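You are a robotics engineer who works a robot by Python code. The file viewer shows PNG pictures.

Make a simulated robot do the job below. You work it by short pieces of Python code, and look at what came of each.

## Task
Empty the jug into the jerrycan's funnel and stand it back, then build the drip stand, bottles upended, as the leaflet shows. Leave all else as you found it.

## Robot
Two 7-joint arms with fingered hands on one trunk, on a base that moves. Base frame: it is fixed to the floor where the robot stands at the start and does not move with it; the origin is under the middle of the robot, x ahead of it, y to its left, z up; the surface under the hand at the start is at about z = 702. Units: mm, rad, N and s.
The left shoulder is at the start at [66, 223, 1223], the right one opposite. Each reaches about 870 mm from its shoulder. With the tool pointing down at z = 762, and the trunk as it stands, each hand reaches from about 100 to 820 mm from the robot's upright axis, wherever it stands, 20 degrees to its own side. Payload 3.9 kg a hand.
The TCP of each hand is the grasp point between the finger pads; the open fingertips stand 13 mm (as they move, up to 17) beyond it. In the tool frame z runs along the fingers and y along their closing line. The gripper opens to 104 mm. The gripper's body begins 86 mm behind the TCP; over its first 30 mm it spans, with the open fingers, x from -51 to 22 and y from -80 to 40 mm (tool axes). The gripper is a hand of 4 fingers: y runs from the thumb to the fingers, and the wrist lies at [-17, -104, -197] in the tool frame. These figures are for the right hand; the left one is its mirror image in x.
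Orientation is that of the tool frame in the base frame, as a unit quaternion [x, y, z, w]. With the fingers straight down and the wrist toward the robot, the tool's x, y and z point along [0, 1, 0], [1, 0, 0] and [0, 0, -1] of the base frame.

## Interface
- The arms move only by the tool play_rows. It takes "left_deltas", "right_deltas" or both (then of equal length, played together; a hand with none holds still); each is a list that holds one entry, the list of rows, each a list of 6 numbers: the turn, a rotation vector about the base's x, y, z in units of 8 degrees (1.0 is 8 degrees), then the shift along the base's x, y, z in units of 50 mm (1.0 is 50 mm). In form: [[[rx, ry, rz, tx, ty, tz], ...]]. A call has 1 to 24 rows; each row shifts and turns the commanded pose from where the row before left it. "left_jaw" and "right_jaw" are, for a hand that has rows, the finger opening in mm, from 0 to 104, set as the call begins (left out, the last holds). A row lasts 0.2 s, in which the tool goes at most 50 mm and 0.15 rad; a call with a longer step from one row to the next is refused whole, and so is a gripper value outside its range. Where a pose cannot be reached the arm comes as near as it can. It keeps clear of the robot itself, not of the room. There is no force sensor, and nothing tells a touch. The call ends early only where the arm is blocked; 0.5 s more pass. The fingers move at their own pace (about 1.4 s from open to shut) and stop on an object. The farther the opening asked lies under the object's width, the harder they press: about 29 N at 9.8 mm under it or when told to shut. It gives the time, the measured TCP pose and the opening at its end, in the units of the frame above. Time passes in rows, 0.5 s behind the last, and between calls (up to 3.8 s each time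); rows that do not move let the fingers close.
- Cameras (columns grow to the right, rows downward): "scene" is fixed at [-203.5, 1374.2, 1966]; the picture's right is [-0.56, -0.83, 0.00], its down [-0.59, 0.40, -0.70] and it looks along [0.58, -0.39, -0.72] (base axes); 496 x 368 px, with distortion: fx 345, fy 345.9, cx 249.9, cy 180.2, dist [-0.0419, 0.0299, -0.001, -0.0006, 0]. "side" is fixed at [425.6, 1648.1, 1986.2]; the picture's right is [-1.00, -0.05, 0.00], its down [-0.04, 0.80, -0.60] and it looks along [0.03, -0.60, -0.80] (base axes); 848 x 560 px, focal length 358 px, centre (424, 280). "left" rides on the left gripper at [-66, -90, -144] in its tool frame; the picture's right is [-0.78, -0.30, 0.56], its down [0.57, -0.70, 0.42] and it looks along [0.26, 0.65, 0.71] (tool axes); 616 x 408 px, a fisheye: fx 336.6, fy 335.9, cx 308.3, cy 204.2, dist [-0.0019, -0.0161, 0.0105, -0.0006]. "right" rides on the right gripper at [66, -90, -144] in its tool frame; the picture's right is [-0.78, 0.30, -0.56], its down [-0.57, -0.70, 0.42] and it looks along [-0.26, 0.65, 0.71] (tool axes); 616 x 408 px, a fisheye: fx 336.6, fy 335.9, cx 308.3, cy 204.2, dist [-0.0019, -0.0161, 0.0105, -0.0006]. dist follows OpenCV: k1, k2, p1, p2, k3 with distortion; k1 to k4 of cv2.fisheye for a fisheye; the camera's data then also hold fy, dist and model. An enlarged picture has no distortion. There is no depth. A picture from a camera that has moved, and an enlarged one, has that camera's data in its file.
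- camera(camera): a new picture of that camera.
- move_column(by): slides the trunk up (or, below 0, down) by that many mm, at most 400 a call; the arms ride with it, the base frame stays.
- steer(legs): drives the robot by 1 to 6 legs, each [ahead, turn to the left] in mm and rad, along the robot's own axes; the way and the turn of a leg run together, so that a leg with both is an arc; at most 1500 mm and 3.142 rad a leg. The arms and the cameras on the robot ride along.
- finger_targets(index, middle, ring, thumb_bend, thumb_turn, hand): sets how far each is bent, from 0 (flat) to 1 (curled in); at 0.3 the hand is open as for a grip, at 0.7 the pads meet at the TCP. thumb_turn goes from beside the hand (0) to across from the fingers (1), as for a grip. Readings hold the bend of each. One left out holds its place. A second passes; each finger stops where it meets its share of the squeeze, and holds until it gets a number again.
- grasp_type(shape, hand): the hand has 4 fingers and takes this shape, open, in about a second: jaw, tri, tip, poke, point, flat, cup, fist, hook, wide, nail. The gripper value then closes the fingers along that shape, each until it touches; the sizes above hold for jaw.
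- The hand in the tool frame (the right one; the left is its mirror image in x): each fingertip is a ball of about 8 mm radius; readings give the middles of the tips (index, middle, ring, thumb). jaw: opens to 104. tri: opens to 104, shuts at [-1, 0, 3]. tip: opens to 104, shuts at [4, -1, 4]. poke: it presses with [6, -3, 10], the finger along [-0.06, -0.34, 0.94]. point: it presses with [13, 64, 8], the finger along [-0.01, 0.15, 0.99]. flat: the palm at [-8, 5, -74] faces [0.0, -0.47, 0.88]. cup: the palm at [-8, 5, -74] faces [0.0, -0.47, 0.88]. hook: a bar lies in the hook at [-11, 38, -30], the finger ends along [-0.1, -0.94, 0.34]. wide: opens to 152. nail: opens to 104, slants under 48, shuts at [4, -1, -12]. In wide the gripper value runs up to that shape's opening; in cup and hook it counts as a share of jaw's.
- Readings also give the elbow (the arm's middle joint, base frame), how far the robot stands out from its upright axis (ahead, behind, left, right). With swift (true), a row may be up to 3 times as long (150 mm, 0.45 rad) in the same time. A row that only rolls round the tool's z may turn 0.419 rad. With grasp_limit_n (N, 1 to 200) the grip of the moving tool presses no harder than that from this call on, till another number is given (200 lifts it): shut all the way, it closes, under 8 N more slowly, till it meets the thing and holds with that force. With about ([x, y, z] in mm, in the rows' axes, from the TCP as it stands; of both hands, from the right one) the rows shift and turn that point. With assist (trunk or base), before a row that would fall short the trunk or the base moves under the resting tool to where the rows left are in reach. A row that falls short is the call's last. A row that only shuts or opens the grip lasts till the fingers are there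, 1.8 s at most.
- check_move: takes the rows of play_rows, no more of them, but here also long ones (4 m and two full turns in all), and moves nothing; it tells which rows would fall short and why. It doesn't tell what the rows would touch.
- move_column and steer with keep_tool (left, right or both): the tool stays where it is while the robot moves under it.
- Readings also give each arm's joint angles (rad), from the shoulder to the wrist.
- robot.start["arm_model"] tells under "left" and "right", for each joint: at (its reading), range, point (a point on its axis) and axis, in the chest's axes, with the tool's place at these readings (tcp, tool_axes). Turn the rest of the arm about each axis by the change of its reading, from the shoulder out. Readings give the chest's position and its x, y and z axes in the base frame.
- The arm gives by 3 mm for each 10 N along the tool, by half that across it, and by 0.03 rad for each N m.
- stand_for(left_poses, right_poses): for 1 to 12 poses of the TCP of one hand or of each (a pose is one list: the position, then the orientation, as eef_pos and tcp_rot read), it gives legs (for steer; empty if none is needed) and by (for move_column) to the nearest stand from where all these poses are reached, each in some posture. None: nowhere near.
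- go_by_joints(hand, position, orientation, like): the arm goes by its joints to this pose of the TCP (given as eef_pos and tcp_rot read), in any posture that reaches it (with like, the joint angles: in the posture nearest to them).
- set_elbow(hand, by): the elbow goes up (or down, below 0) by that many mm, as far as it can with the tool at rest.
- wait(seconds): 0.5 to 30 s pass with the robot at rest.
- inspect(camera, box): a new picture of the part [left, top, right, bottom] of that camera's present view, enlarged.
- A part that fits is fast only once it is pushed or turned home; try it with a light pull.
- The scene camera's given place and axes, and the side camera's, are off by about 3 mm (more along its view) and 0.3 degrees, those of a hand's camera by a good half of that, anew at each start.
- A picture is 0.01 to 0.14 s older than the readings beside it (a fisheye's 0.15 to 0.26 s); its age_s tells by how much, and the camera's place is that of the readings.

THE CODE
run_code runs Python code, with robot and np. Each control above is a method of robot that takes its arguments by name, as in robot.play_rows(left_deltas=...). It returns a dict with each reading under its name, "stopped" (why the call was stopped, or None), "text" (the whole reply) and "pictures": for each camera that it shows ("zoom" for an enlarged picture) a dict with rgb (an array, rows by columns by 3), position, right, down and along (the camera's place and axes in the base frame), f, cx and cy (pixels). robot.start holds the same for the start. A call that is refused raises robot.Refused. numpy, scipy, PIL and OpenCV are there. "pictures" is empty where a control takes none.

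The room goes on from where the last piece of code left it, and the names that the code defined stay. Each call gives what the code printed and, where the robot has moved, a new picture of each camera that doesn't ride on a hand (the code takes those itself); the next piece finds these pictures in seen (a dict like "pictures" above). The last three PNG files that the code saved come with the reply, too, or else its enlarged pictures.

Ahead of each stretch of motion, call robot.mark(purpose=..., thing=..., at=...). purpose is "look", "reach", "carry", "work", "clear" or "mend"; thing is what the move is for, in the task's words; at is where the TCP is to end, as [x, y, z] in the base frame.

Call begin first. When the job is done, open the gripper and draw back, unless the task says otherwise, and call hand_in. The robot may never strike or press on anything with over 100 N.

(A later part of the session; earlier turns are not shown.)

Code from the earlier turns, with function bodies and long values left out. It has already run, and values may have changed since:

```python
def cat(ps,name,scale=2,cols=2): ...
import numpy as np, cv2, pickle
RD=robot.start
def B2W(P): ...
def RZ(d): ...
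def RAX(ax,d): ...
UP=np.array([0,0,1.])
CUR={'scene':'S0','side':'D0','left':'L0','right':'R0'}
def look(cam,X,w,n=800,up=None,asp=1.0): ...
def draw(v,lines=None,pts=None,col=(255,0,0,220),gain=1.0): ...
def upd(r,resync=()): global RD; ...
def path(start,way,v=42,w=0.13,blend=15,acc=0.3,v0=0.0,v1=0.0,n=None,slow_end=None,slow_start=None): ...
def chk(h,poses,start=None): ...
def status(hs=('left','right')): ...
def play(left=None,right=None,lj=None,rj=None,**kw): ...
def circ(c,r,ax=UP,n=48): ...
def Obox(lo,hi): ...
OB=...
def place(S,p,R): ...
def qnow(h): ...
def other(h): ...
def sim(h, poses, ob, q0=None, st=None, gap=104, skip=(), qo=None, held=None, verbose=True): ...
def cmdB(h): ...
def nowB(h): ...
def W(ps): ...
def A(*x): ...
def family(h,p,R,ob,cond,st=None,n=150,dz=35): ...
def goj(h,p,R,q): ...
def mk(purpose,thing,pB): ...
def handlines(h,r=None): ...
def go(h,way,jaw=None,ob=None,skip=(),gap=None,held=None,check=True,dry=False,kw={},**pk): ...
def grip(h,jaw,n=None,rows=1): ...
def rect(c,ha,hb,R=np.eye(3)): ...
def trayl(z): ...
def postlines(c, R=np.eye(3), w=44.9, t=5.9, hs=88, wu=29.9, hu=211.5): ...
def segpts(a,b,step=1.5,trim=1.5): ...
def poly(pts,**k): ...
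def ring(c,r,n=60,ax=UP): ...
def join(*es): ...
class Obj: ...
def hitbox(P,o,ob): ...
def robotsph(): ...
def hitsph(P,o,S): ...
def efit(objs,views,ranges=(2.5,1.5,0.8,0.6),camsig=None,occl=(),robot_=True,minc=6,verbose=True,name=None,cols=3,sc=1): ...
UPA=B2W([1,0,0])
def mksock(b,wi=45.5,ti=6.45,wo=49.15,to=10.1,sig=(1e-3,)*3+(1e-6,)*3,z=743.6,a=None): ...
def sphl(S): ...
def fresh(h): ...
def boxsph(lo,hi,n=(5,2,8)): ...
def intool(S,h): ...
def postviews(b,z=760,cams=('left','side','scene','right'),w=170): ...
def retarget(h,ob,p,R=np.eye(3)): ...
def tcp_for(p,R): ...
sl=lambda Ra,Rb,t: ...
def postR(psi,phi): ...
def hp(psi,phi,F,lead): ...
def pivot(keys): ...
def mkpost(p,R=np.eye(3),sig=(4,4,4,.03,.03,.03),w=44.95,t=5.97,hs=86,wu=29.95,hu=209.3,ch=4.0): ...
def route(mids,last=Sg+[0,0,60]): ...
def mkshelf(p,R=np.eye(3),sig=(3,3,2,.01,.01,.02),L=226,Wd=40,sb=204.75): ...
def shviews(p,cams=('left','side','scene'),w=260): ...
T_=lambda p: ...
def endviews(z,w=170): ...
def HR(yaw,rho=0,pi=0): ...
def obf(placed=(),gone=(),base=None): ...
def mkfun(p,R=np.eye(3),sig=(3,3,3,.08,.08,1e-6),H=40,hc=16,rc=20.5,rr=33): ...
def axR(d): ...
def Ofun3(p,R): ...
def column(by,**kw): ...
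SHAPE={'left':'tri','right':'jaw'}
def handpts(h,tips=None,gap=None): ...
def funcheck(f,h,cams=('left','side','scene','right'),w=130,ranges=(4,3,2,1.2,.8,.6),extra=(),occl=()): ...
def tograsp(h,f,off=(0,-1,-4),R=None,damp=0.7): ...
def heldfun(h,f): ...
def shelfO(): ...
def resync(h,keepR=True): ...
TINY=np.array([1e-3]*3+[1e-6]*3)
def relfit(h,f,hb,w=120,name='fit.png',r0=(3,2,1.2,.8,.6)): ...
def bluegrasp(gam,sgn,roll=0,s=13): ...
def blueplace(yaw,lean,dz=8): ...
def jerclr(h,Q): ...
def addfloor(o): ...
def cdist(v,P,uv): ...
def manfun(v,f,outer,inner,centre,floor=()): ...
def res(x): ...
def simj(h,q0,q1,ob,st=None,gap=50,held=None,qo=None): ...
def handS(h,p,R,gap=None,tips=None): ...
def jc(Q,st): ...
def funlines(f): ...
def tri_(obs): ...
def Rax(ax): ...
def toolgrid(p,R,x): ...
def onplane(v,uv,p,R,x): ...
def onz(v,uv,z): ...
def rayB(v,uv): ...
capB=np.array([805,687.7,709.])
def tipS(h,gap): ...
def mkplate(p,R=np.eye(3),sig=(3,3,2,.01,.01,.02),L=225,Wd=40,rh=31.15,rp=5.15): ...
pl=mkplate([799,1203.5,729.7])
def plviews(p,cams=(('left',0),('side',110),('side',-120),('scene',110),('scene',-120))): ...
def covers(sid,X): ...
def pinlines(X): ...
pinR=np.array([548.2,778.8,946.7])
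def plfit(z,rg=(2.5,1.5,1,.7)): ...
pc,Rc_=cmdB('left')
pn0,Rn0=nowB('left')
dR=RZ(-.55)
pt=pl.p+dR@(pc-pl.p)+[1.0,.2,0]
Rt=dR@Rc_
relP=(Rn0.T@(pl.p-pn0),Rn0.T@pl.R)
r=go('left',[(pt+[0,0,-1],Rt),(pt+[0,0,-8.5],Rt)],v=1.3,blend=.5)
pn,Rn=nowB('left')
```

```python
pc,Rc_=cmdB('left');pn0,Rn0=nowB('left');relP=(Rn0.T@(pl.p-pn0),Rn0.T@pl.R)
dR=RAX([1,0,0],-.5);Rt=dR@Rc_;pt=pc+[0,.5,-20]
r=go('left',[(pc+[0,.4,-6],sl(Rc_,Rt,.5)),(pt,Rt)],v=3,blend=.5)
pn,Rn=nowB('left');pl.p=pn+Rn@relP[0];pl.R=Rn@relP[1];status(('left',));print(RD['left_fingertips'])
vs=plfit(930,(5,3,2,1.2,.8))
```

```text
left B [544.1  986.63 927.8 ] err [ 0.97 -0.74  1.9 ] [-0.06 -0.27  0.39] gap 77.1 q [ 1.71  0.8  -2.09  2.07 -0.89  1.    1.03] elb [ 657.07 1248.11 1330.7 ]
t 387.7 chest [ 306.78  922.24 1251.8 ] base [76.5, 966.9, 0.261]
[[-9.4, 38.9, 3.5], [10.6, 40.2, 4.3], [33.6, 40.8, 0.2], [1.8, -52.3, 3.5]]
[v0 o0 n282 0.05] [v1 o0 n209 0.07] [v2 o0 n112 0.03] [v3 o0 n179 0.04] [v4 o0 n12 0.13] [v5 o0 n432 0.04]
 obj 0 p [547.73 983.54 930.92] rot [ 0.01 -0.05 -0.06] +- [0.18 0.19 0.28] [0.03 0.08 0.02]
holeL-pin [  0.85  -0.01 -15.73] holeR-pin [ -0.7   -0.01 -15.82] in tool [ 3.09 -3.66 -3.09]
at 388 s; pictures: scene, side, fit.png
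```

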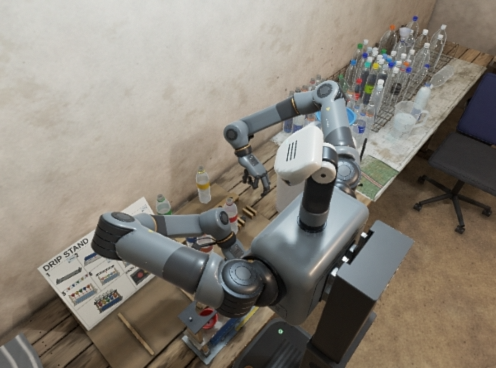

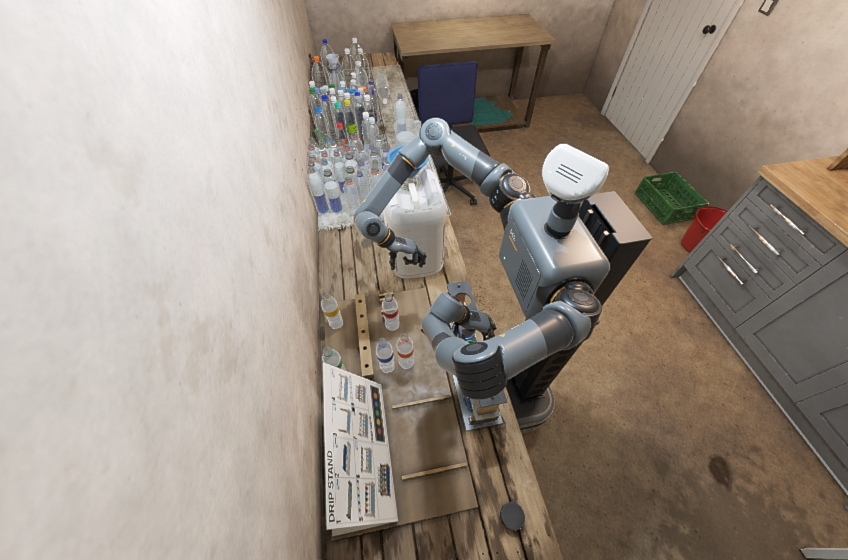

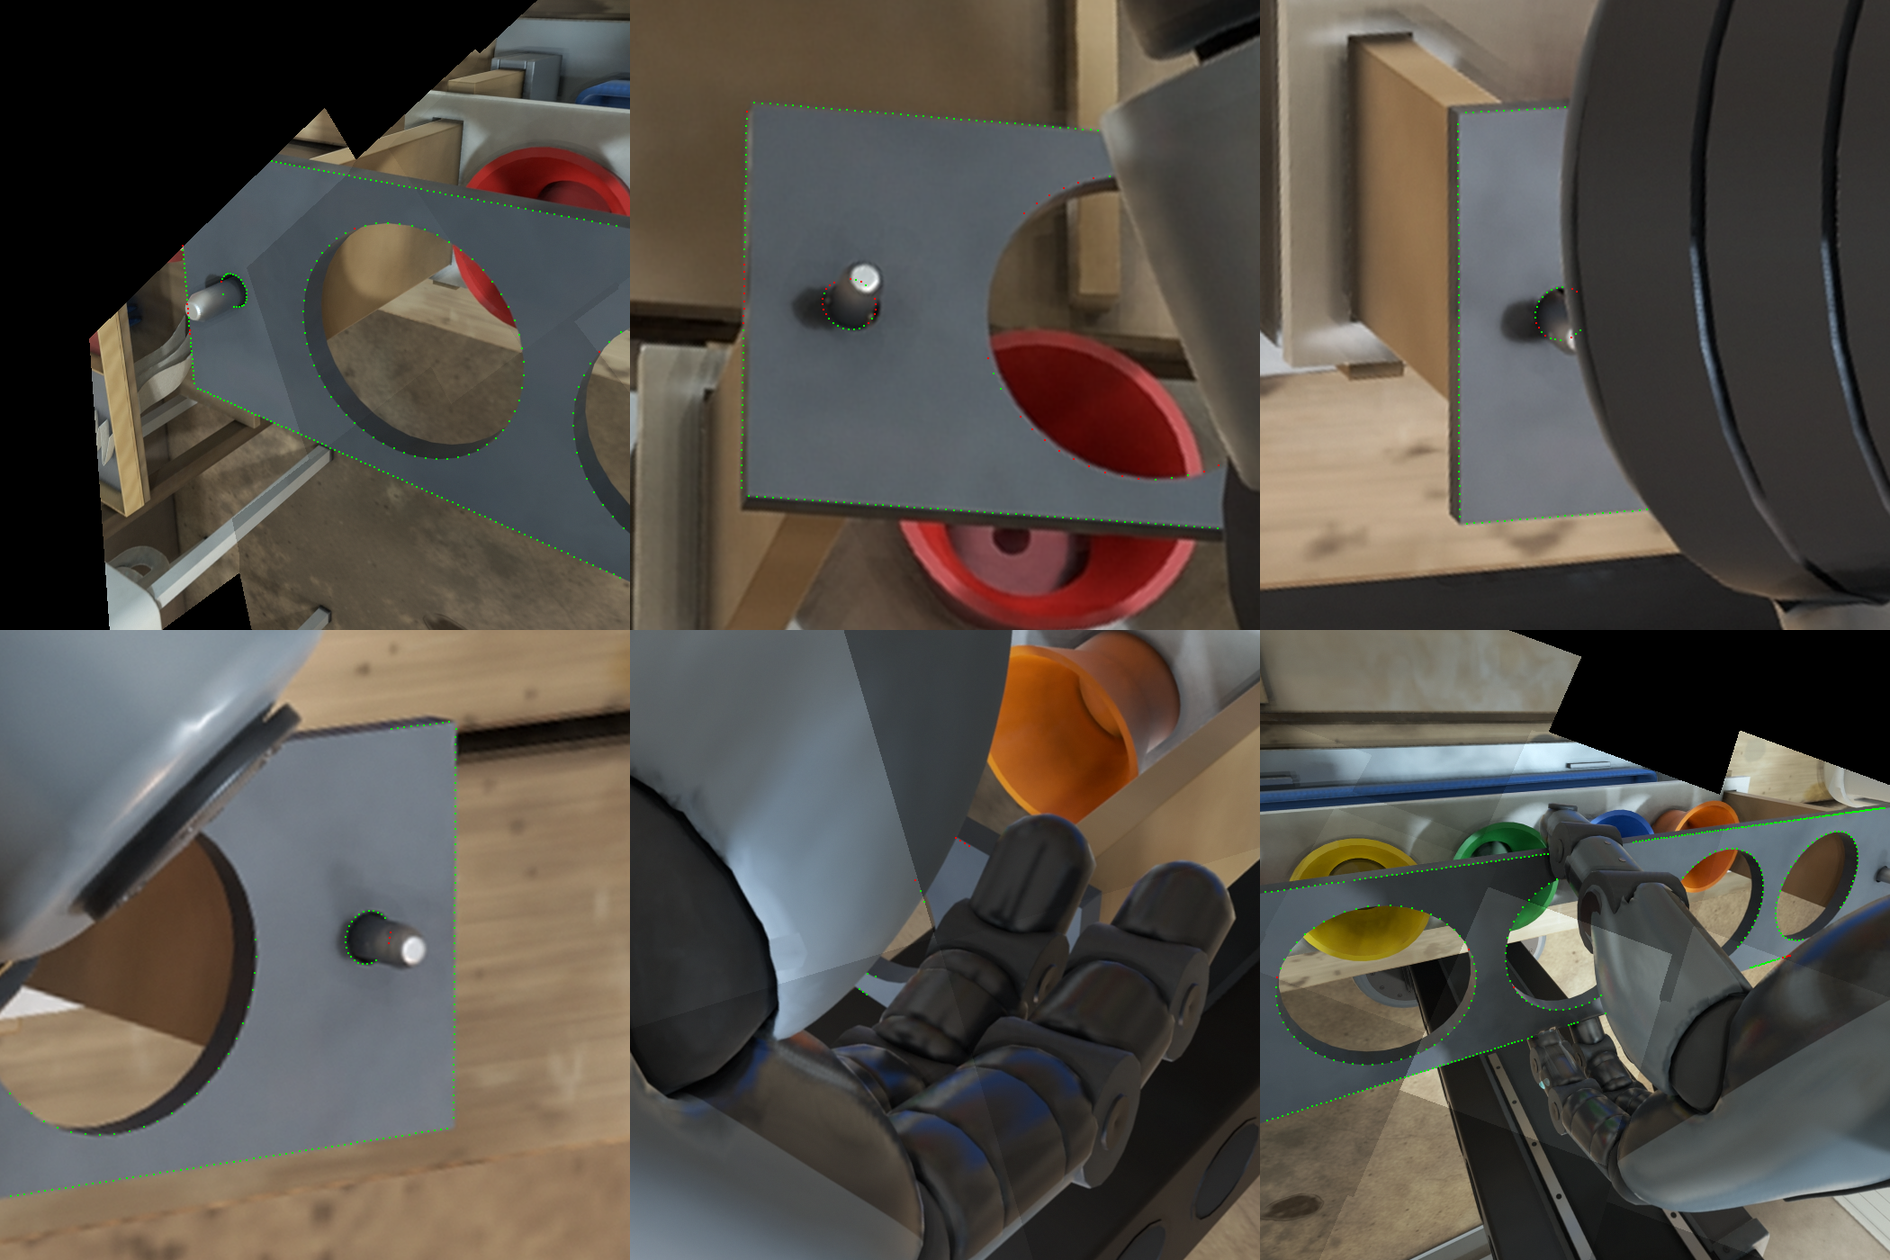

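```python
ZP=930.9
pc,Rc_=cmdB('left')
mk('clear','dark top plate',pc+[0,0,80])
r=go('left',[(pc+[0,0,1.2],Rc_)],jaw=102,v=2,n=4)
print(RD['left_fingertips'])
OB['plate']=Obox([507.7,758.5,922.9],[587.7,1208.5,ZP])
mk('reach','black cap',capB+[0,0,16])
r=upd(robot.grasp_type(shape='tip',hand='right'));SHAPE['right']='tip';print(RD['right_fingertips'])
pc,Rc_=cmdB('left')
psl=path(cmdB('left'),[(pc+[0,0,90],Rc_),((640,1150,1060),HR(188)),((730,1330,1060),HR(200))],v=40,blend=40,slow_start=(20,14))
Ql=sim('left',psl,OB,gap=102,skip=('plate',))
Rk=HR(180,-15);pk=capB+[0,0,12]-Rk@[4,0,4];print(pk)
psr=path(cmdB('right'),[(pk+[0,-25,200],Rk),(pk+[0,-8,55],Rk)],v=36,blend=30)
Q=sim('right',psr,OB,gap=42);print(jerclr('right',Q).round())
t1=chk('left',W(psl));t2=chk('right',W(psr));print(t1[:50],t2[:50])
```

```text
[[-11.6, 58.3, 3.0], [11.7, 58.5, 4.1], [35.6, 59.0, 0.4], [-0.2, -60.5, 0.8]]
[[12.1, 57.5, 3.0], [-10.5, -2.5, -41.2], [-29.2, -6.6, -53.9], [0.2, -60.6, 1.2]]
left n=16 err 0.0 margin 0.23(q6@15) arm 164 plate@0 hand 86 s_green@0 other 188 self 52 qend [ 1.81  1.52 -2.19  1.43 -0.88  1.77  0.34]
[805.   690.53 725.9 ]
right n=11 err 0.0 margin 0.46(q3@10) arm 19 jer@10 hand 22 b_red@10 other 189 self 256 qend [ 1.22  0.75 -2.11  0.84 -0.64  1.42 -0.1 ]
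[136. 126. 111.  94.  73.  54.  37.  24.  22.  19.  19.]
every row is in reach
left fingertips at the last  every row is in reach
right fingertips at the last
at 392 s; pictures: scene, side
```

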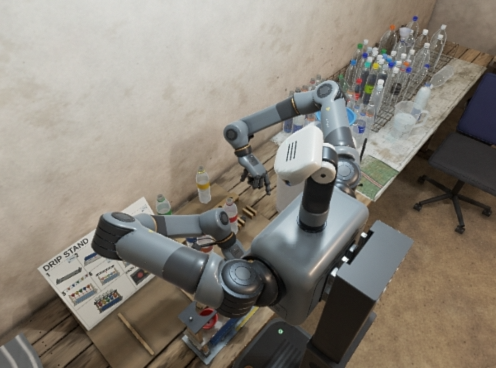

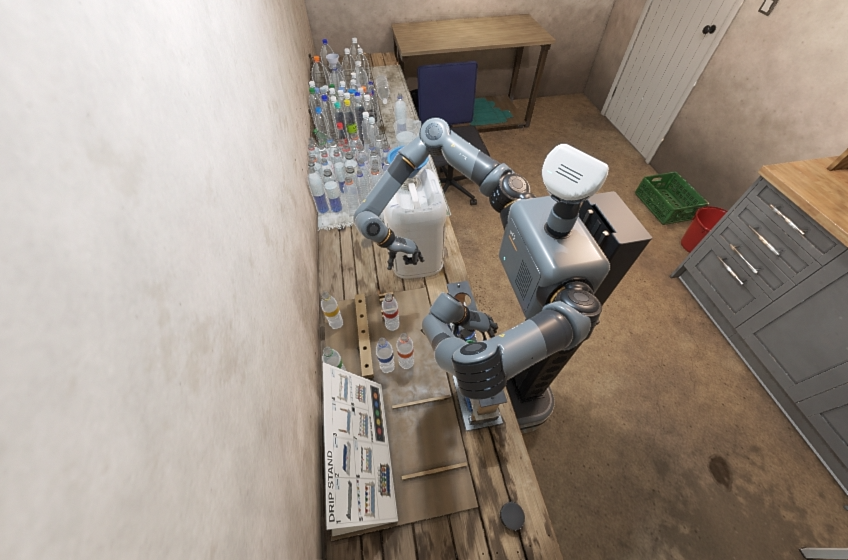

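```python
for yaw,rho in ((180,-15),(180,-11),(184,-11),(184,-9),(186,-10)):
    Rk=HR(yaw,rho);pk=capB+[0,0,12]-Rk@[4,0,4]
    psr=path(cmdB('right'),[(pk+[0,-5,230],Rk),(pk+[0,-5,55],Rk),(pk,Rk)],v=36,blend=30)
    Q=sim('right',psr,OB,gap=42,verbose=False);
    S=np.array([place(tipS('right',42),*x) for x in psr]);cl={k:round(float((OB[k](S[...,:3].reshape(-1,3))-S[...,3].ravel()).min())) for k in ('b_red','cleatL','cleatR','b_yellow')}
    print(yaw,rho,jerclr('right',Q).round(),cl,Q[-1].round(2))
print(OB['jer'](np.array([[765,540,1087.],[800,540,1000],[765,600,1000],[700,500,1150]])))
```

```text
180 -15 [137. 128. 116.  98.  76.  57.  38.  26.  21.  23.  28.  30.] {'b_red': 14, 'cleatL': 6, 'cleatR': 17, 'b_yellow': 62} [ 1.09  0.57 -2.12  0.56 -0.6   1.44 -0.18]
180 -11 [137. 130. 121. 104.  85.  65.  47.  37.  30.  31.  35.  37.] {'b_red': 11, 'cleatL': 6, 'cleatR': 19, 'b_yellow': 57} [ 1.11  0.56 -2.13  0.58 -0.64  1.43 -0.1 ]
184 -11 [138. 131. 122. 107.  89.  69.  52.  41.  36.  36.  40.  41.] {'b_red': 13, 'cleatL': 4, 'cleatR': 20, 'b_yellow': 54} [ 1.11  0.55 -2.13  0.56 -0.67  1.45 -0.15]
184 -9 [138. 132. 124. 110.  93.  73.  57.  46.  40.  40.  43.  45.] {'b_red': 9, 'cleatL': 4, 'cleatR': 21, 'b_yellow': 53} [ 1.12  0.54 -2.14  0.57 -0.69  1.44 -0.11]
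186 -10 [138. 132. 124. 110.  93.  73.  57.  46.  41.  40.  43.  45.] {'b_red': 11, 'cleatL': 3, 'cleatR': 19, 'b_yellow': 52} [ 1.12  0.54 -2.14  0.57 -0.7   1.45 -0.15]
[ 0. 35. 60. 63.]
at 392 s; pictures: none, as the robot has not moved
```

```python
Rk=HR(183,-11);pk=capB+[0,0,12]-Rk@[4,0,4]
psr=path(cmdB('right'),[(pk+[0,-5,230],Rk),(pk+[0,-5,55],Rk)],v=30,blend=30)
mk('reach','black cap',pk)
r=play(left=W(psl),right=W(psr),rj=42)
status();print(RD['right_fingertips'],jerclr('right',qnow('right')))
def mkcap(p,R=np.eye(3),sig=(3,3,1,.01,.01,1e-6),r=13.,H=22.,ch=3.):
    # origin: middle of the underside
    o=Obj(ring([0,0,H],r-ch,48),[],p,R,sig)
    def ed(cam,p=None,R=None):
        c=o.R.T@(cam-o.p);az=np.arctan2(c[1],c[0]);dd=np.hypot(c[0],c[1]);ha=np.arccos(min(r/dd,1));E=[];D=[]
        for t in np.linspace(0,2*np.pi,48,endpoint=False):
            u=np.array([np.cos(t),np.sin(t),0]);d=np.array([-np.sin(t),np.cos(t),0]);E.append(u*(r-ch)+[0,0,H]);D.append(d)
            if (u+[0,0,1])@(c-u*r-[0,0,H-ch])>0: E.append(u*r+[0,0,H-ch]);D.append(d)
            if u@(c-u*r)>0: E.append(u*r);D.append(d)
        for t in(az+ha,az-ha):
            for z in np.linspace(1,H-ch-1,12): E.append([r*np.cos(t),r*np.sin(t),z]);D.append([0,0,1])
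        return np.array(E,float),np.array(D,float)
    o.edges=ed;return o
def caplines(o,r=13.,H=22.,ch=3.): return [B2W(circ([0,0,z],r_,UP,48)@o.R.T+o.p) for z,r_ in((0,r),(H-ch,r),(H,r-ch))]
cB=mkcap(capB.copy())
vs=[look(c,B2W(capB+[0,0,12]),70,640,up=UP) for c in('right','scene','side')]
cat([draw(v,caplines(cB),gain=1.5) for v in vs],'a.png',1,3)
```

```text
left B [ 729.9  1330.17 1060.2 ] err [-0.1   0.17  0.2 ] [ 0.09 -0.24  0.26] gap 93.6 q [ 1.79  1.53 -2.15  1.44 -0.89  1.78  0.35] elb [ 506.99 1391.42 1364.5 ]
right B [804.63 683.59 781.7 ] err [-0.21 -2.27  1.01] [ 0.22 -0.08 -0.22] gap 42.2 q [ 1.24  0.73 -2.1   0.85 -0.72  1.43 -0.05] elb [ 658.21  586.93 1195.1 ]
t 395.6 chest [ 307.09  922.68 1251.5 ] base [76.5, 966.9, 0.261]
[[8.5, 28.5, 4.1], [-10.4, -4.2, -45.9], [-29.2, -6.6, -53.9], [0.2, -30.3, 2.9]] [31.42]
at 398 s; pictures: scene, side, a.png
```

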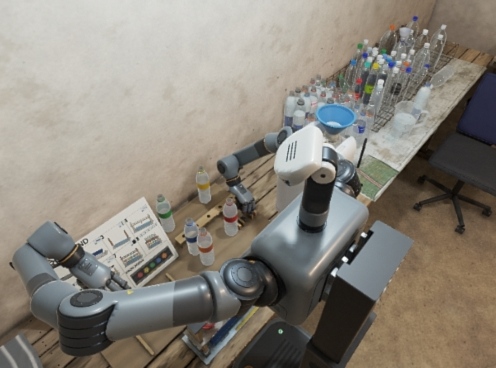

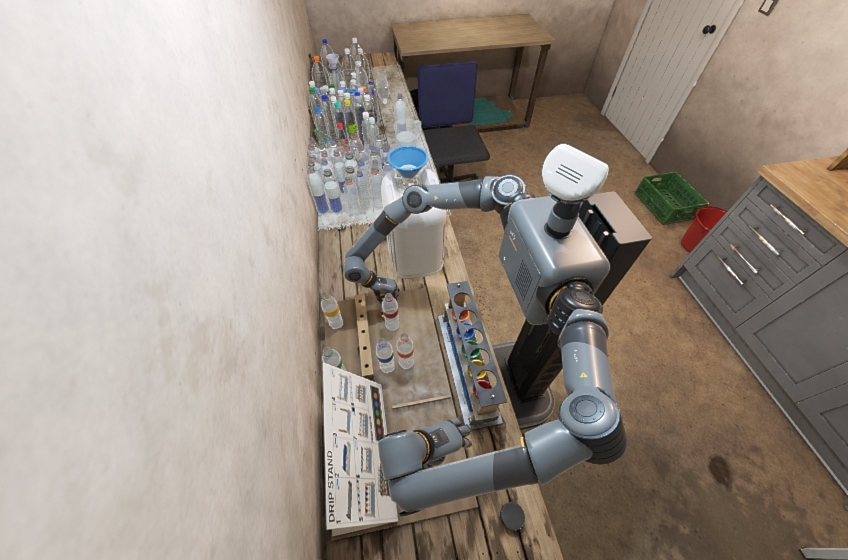

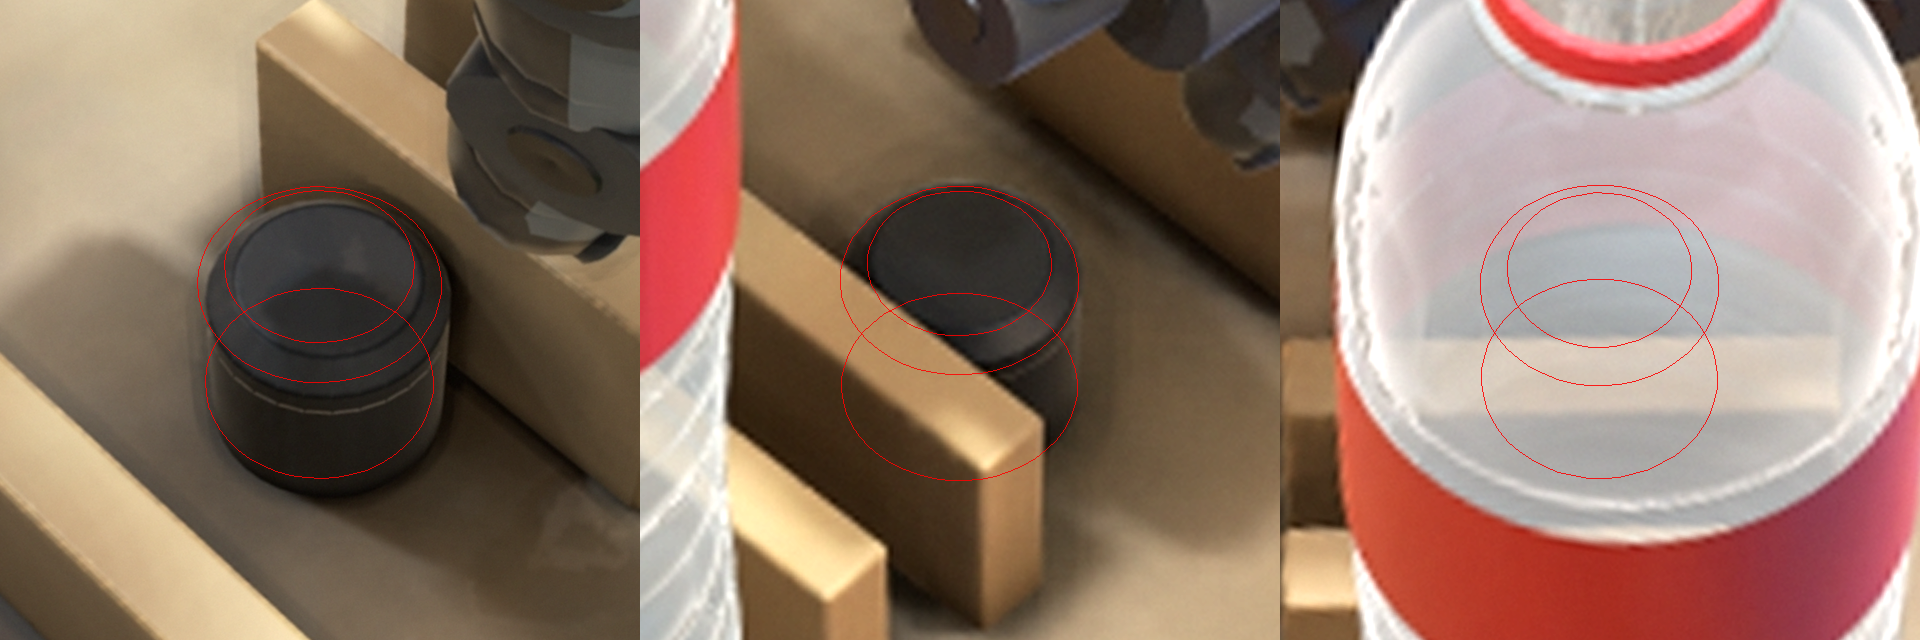

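```python
cB=mkcap(capB.copy(),sig=(3,3,1.5,1e-6,1e-6,1e-6))
efit([cB],vs[:1],ranges=(3,2,1.2,.8),camsig=TINY,minc=3,name='fit.png',cols=1)
pn,Rn=nowB('right');print(Rn.T@(cB.p-pn))
print('cleat edge by right cam',onz(vs[0],(258,47),738.3),onz(vs[0],(312,2),738.3))
v=look('right',B2W(pn),110,900,up=UP);cat([draw(v,handlines('right'),gain=1.8)],'a.png',1,1)
```

```text
[v0 o0 n143 0.19]
 obj 0 p [807.11 686.91 708.98] rot [-0. -0. -0.] +- [0.31 0.32 0.64] [0. 0. 0.]
[11.01 -2.52 71.95]
cleat edge by right cam [782.93 699.81 738.3 ] [782.2  708.74 738.3 ]
at 401 s; pictures: fit.png, a.png
```

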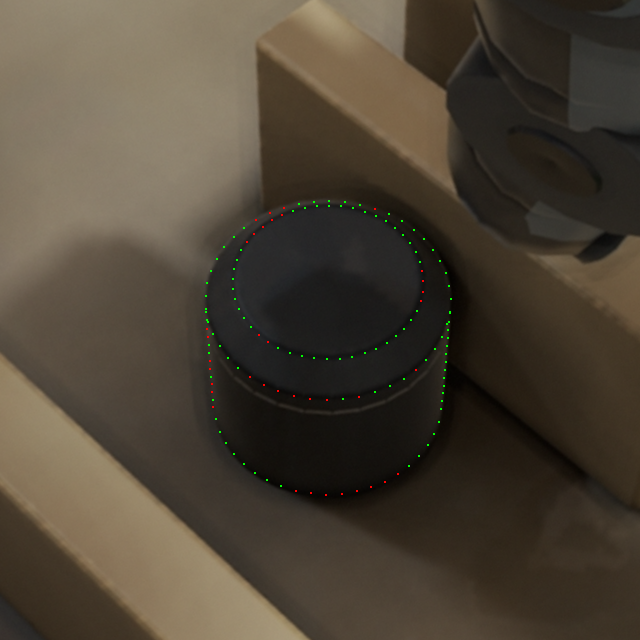

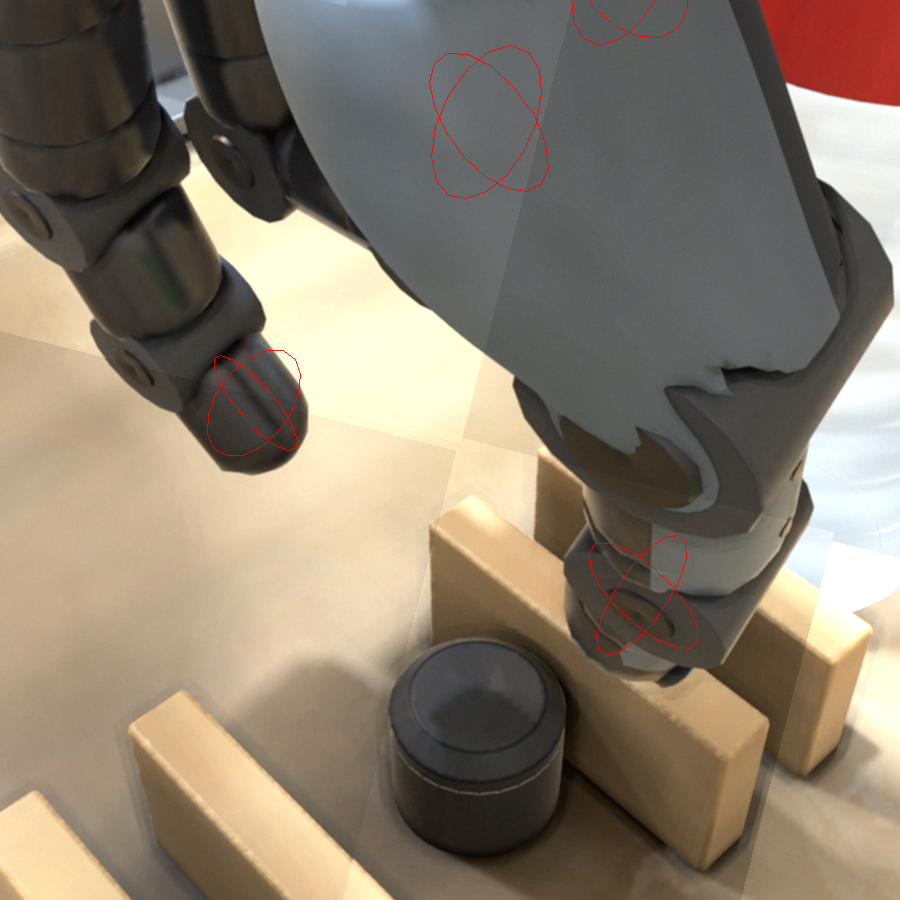

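```python
Rk=HR(177,-11);pc,Rc_=cmdB('right');pn,Rn=nowB('right')
pk=np.array([806.6,686.4,723.0])-Rk@[4,-1,3.5]+(pc-pn)*.5
ps=path(cmdB('right'),[(pk+[0,-1,28],Rk),(pk,Rk)],v=9,blend=5)
Q=sim('right',ps,OB,gap=42,verbose=False);print(jerclr('right',Q).round())
r=play(right=W(ps))
status(('right',));print(jerclr('right',qnow('right')),RD['right_fingertips'])
pn,Rn=nowB('right')
vs=[look('right',B2W(cB.p+[0,0,14]),80,800,up=UP),look('scene',B2W(cB.p+[0,0,14]),110,800,up=UP)]
efit([cB],vs[:1],ranges=(3,2,1.2,.8),camsig=TINY,minc=3)
print('cap mid in tool',Rn.T@(cB.p+[0,0,14]-pn))
cat([draw(v,handlines('right')+caplines(cB),gain=1.6) for v in vs],'a.png',1,2)
```

```text
[33. 32. 31. 28. 27. 28. 30. 31. 32. 32.]
right B [805.66 689.   726.7 ] err [-0.21 -1.85  0.01] [-0.32  0.06 -0.03] gap 42.2 q [ 1.1   0.58 -2.09  0.58 -0.65  1.43 -0.07] elb [ 646.77  612.65 1142.6 ]
t 405.4 chest [ 307.07  922.58 1251.5 ] base [76.5, 966.9, 0.261]
[31.59] [[8.5, 28.5, 4.1], [-10.4, -4.2, -45.9], [-29.2, -6.6, -53.9], [0.2, -30.3, 2.9]]
[v0 o0 n86 0.09]
 obj 0 p [806.53 686.68 709.37] rot [-0. -0. -0.] +- [0.5  0.46 0.72] [0. 0. 0.]
cap mid in tool [ 2.85 -0.99  2.85]
at 408 s; pictures: scene, side, a.png
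```

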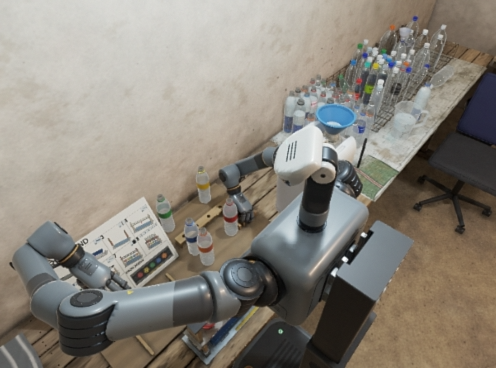

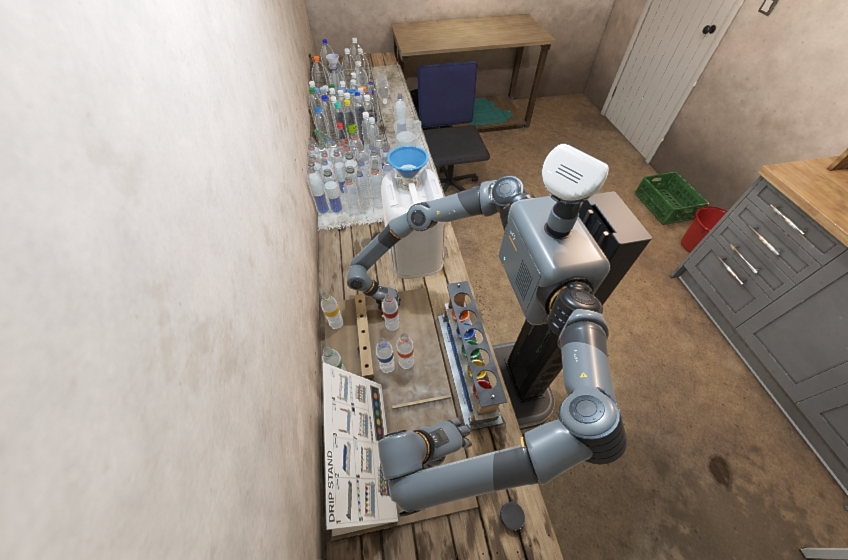

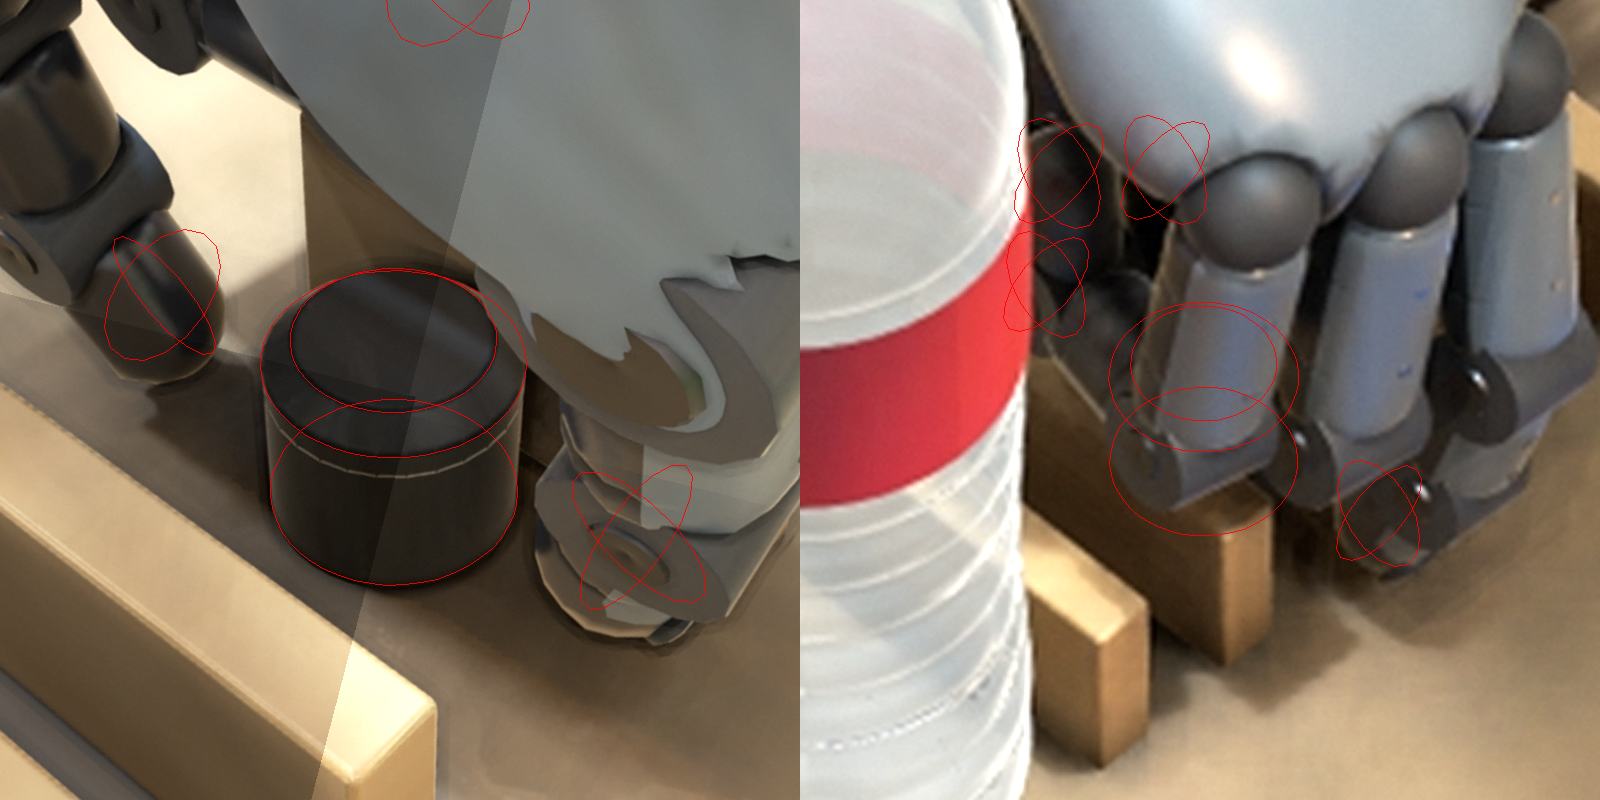

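```python
r=grip('right',0,8)
def capfit(o,cams=('right',),h='right',w=80,rg=(3,2,1.2,.8),name='a.png',sig=(3,3,3,.08,.08,1e-6)):
    o.sig=np.array(sig);vs=[look(c,B2W(o.p+o.R[:,2]*10),w,700,up=UP) for c in cams]
    efit([o],vs,ranges=rg,camsig=TINY if len(cams)==1 else None,minc=3)
    pn,Rn=nowB(h);print('cap mid in tool',Rn.T@(o.p+o.R[:,2]*14-pn),'axis',o.R[:,2].round(3),'base',o.p)
    cat([draw(v,caplines(o),gain=1.6,col=(255,0,0,140)) for v in vs],name,1,len(vs));return vs
vs=capfit(cB,name='b.png')
pn0,Rn0=nowB('right');relC=(Rn0.T@(cB.p-pn0),Rn0.T@cB.R);pc,Rc_=cmdB('right')
if 15<RD['right_finger_gap']<30:
    mk('carry','black cap',pc+[0,-3,45])
    r=go('right',[(pc+[0,-2.5,8],Rc_),(pc+[0,-3,45],Rc_)],v=12,blend=3)
    pn,Rn=nowB('right');cB.p=pn+Rn@relC[0];cB.R=Rn@relC[1];print(RD['right_fingertips'],RD['right_finger_gap'])
    vs=capfit(cB)
```

```text
right gap 20.6 tips [[7.9, 15.6, 3.9], [-11.1, -3.6, -49.8], [-29.9, -6.6, -59.5], [-0.6, -18.2, 3.3]] bend [0.63, 0.96, 0.98, 0.62, 1.0]
[v0 o0 n65 0.09]
 obj 0 p [807.07 685.98 711.18] rot [-1.68 -2.67 -0.  ] +- [0.62 0.53 0.93] [0.55 0.83 0.  ]
cap mid in tool [ 2.57 -0.54  1.28] axis [-0.05  0.03  1.  ] base [807.07 685.98 711.18]
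[[7.7, 17.0, 3.7], [-10.8, -2.1, -56.9], [-29.3, -3.6, -64.9], [-0.6, -18.2, 3.3]] 20.4
[v0 o0 n72 0.06]
 obj 0 p [806.42 683.12 757.  ] rot [ 1.61 -2.21  0.03] +- [0.58 0.49 0.85] [0.49 0.74 0.  ]
cap mid in tool [ 3.17 -1.55 -0.4 ] axis [-0.04 -0.03  1.  ] base [806.42 683.12 757.  ]
at 418 s; pictures: scene, side, b.png, a.png
```

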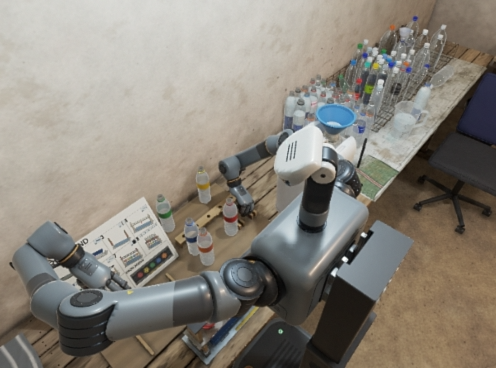

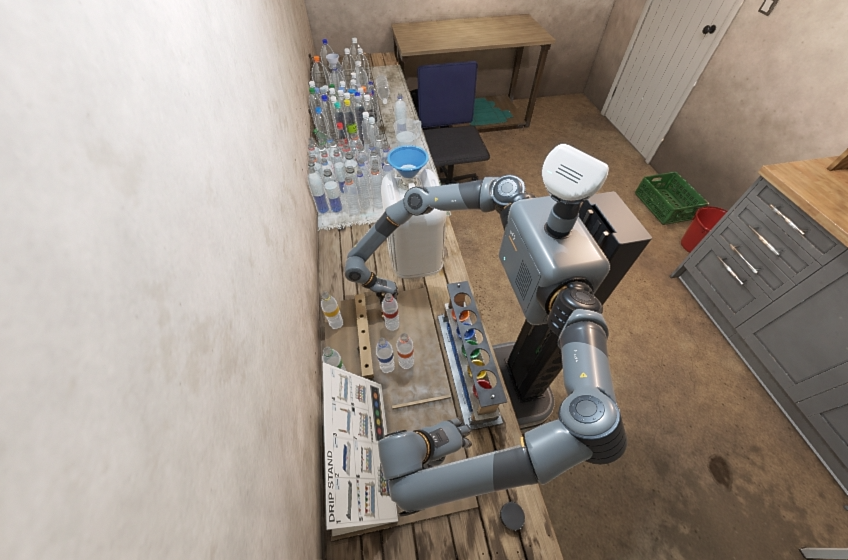

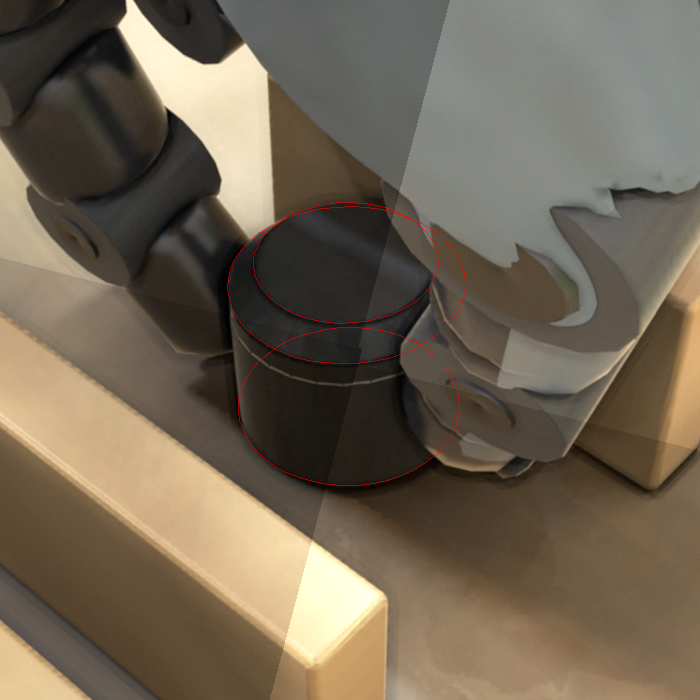

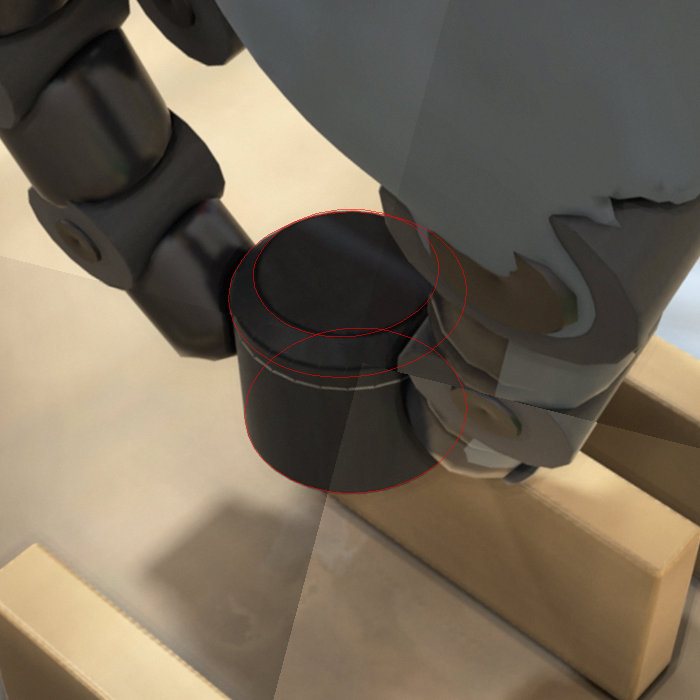

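```python
vidx=look('right',B2W(pn+Rn@[12,25,-25]),110,900,up=B2W(pn+Rn@[0,0,-100])-B2W(pn));idxpose=(pn.copy(),Rn.copy(),RD['right_fingertips'][0])
relC=(Rn.T@(cB.p-pn),Rn.T@cB.R);pc,Rc_=cmdB('right')
Rt=RAX([0,1,0],2)@Rc_;pt=pinR+[0,0,6]-Rt@relC[0]
w=[(pc+[0,-3,200],Rc_),((690,720,1020),Rt),(pt+[10,-4,40],Rt),(pt,Rt)]
ps=path(cmdB('right'),[(np.array(p,float),R) for p,R in w],v=38,blend=40,slow_end=(10,10))
Q=sim('right',ps,OB,gap=24);t=chk('right',W(ps));print(t[:50],jerclr('right',Q).round())
if 'fall short' not in t:
    mk('carry','black cap',pt)
    r=play(right=W(ps));status(('right',));print(RD['right_fingertips'])
    pn,Rn=nowB('right');cB.p=pn+Rn@relC[0];cB.R=Rn@relC[1]
    vs=[look(c,B2W(pinR+[0,0,6]),75,640,up=UP) for c in('right','side','left')]
    def pinl(X): return [B2W(circ(X+[0,0,dz],r_,UP,40)) for dz,r_ in((0,2.6),(-1.4,4),(ZP-X[2],5.15))]
    cat([draw(v,caplines(cB)+pinl(pinR),gain=1.4,col=(255,0,0,140)) for v in vs],'a.png',1,3)
```

```text
right n=17 err 0.0 margin 0.24(q4@16) arm 25 jer@0 hand 14 b_red@0 other 320 self 80 qend [ 1.63  1.38 -2.11  2.28 -0.96  1.12  0.76]
every row is in reach
right fingertips at the last [ 25.  26.  33.  45.  65.  84. 104. 118. 127. 137. 144. 147. 148. 144. 137. 133. 130.]
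right B [544.21 780.94 967.8 ] err [-2.52 -0.74  0.85] [-0.03 -0.02 -0.  ] gap 20.6 q [ 1.66  1.38 -2.13  2.28 -0.95  1.12  0.76] elb [ 564.22  477.36 1340.9 ]
t 428.3 chest [ 307.02  921.56 1249.7 ] base [76.5, 966.9, 0.261]
[[7.7, 17.0, 3.7], [-10.8, -2.1, -56.9], [-29.3, -3.6, -64.9], [1.0, -17.9, 3.5]]
at 432 s; pictures: scene, side, a.png
```

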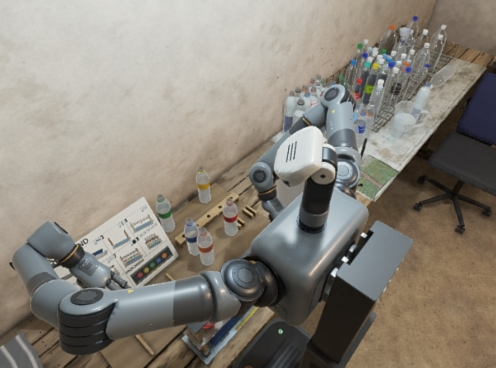

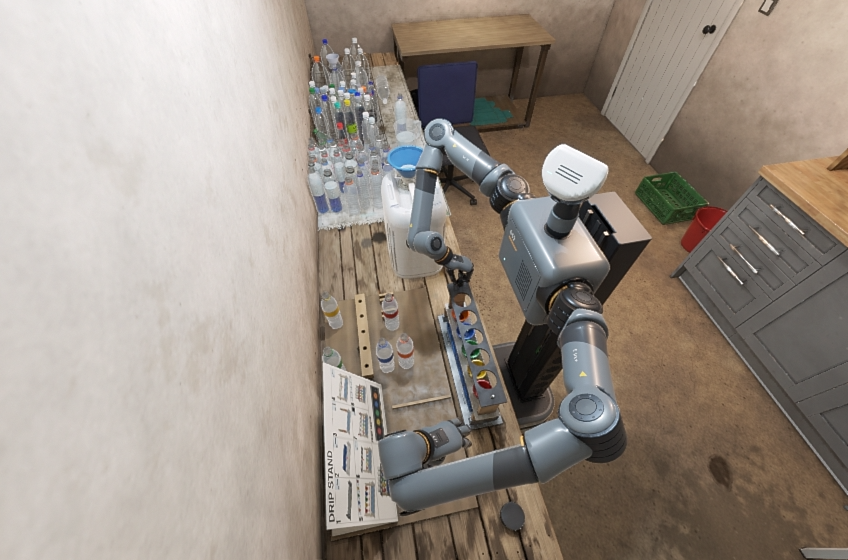

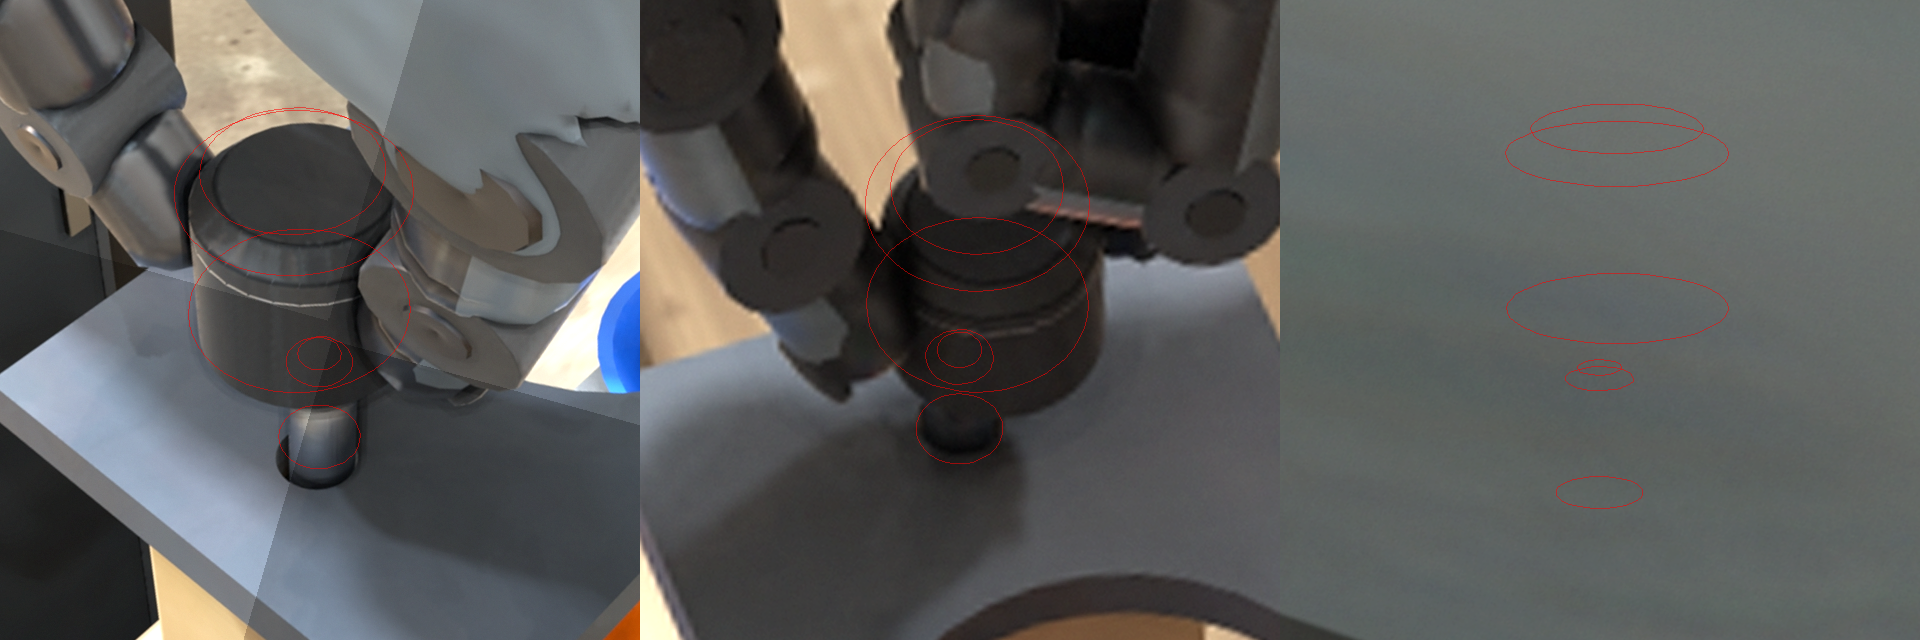

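```python
pl.sig=np.array([1.5,1.5,.5,.002,.002,.004])
vs=[look(c,B2W([547.5,b,931]),w,700,up=UPA) for c,b,w in (('side',830,190),('side',1000,190),('side',1150,190),('scene',1170,150))]
efit([pl],vs,ranges=(2,1.2,.8))
def mkpin(X):
    o=Obj(ring([0,0,0],2.6,24),[],X,np.eye(3),(1,1,.3,1e-6,1e-6,1e-6))
    def ed(cam,p=None,R=None):
        c=cam-o.p;az=np.arctan2(c[1],c[0]);E=[];D=[]
        for t in(az+np.pi/2,az-np.pi/2):
            for z in np.linspace(-15,o.zmax,10): E.append([4*np.cos(t),4*np.sin(t),z]);D.append([0,0,1])
        return np.array(E,float),np.array(D,float)
    o.zmax=-2;o.edges=ed;return o
def capoverpin(o,X,cams=('right','side'),rg=(4,3,2,1.2,.8),zmax=-9):
    vs=[look(c,B2W(X+[0,0,2]),110,800,up=UP) for c in cams]
    pf=mkplate(pl.p.copy(),pl.R.copy(),sig=(1e-4,)*3+(1e-7,)*3);o.sig=np.array([3,3,3,.06,.06,1e-6]);pin=mkpin(X.copy());pin.zmax=zmax
    e0=pf.edges
    def ed(cam,p=None,R=None):
        E,D=e0(cam);P=E@pf.R.T+pf.p;u=cam-P;u/=np.linalg.norm(u,axis=1,keepdims=True);ok=np.ones(len(P),bool)
        for t in np.arange(1,70,1.):
            Q=P+u*t;ok&=~((np.hypot(*(Q-o.p)[:,:2].T)<15)&(Q[:,2]>o.p[2]-2)&(Q[:,2]<o.p[2]+24));ok&=~((np.hypot(*(Q-X)[:,:2].T)<4.3)&(Q[:,2]<X[2]))
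        return E[ok],D[ok]
    pf.edges=ed
    efit([o,pf,pin],vs,ranges=rg,camsig=None,minc=3,name='fit.png',cols=len(vs))
    print('cap base - pin',o.p-pin.p,'pin',pin.p,'axis',o.R[:,2].round(3));return vs,pin
cB.p=cB.p+[-1.5,1,-1]
vs,pin=capoverpin(cB,pinR)
cat([draw(v,caplines(cB)+pinl(pin.p),gain=1.5,col=(255,0,0,140)) for v in vs],'a.png',1,2)
```

```text
[v0 o0 n373 0.07] [v1 o0 n435 0.07] [v2 o0 n378 0.09] [v3 o0 n49 0.04]
 obj 0 p [547.8  982.98 930.75] rot [ 0.02 -0.09 -0.08] +- [0.2  0.2  0.29] [0.04 0.07 0.02]
[v0 o0 n56 0.09] [v0 o1 n166 0.05] [v0 o2 n20 0.09] [v1 o0 n51 0.14] [v1 o1 n140 0.04] [v1 o2 n10 0.09]
 obj 0 p [544.35 780.21 950.71] rot [-0.84 -1.13 -0.05] +- [0.15 0.13 0.14] [0.36 0.53 0.  ]
 obj 2 p [548.5  778.18 946.7 ] rot [-0.  0.  0.] +- [0.13 0.18 0.3 ] [0. 0. 0.]
cap base - pin [-4.15  2.03  4.01] pin [548.5  778.18 946.7 ] axis [-0.02  0.01  1.  ]
at 441 s; pictures: fit.png, a.png
```

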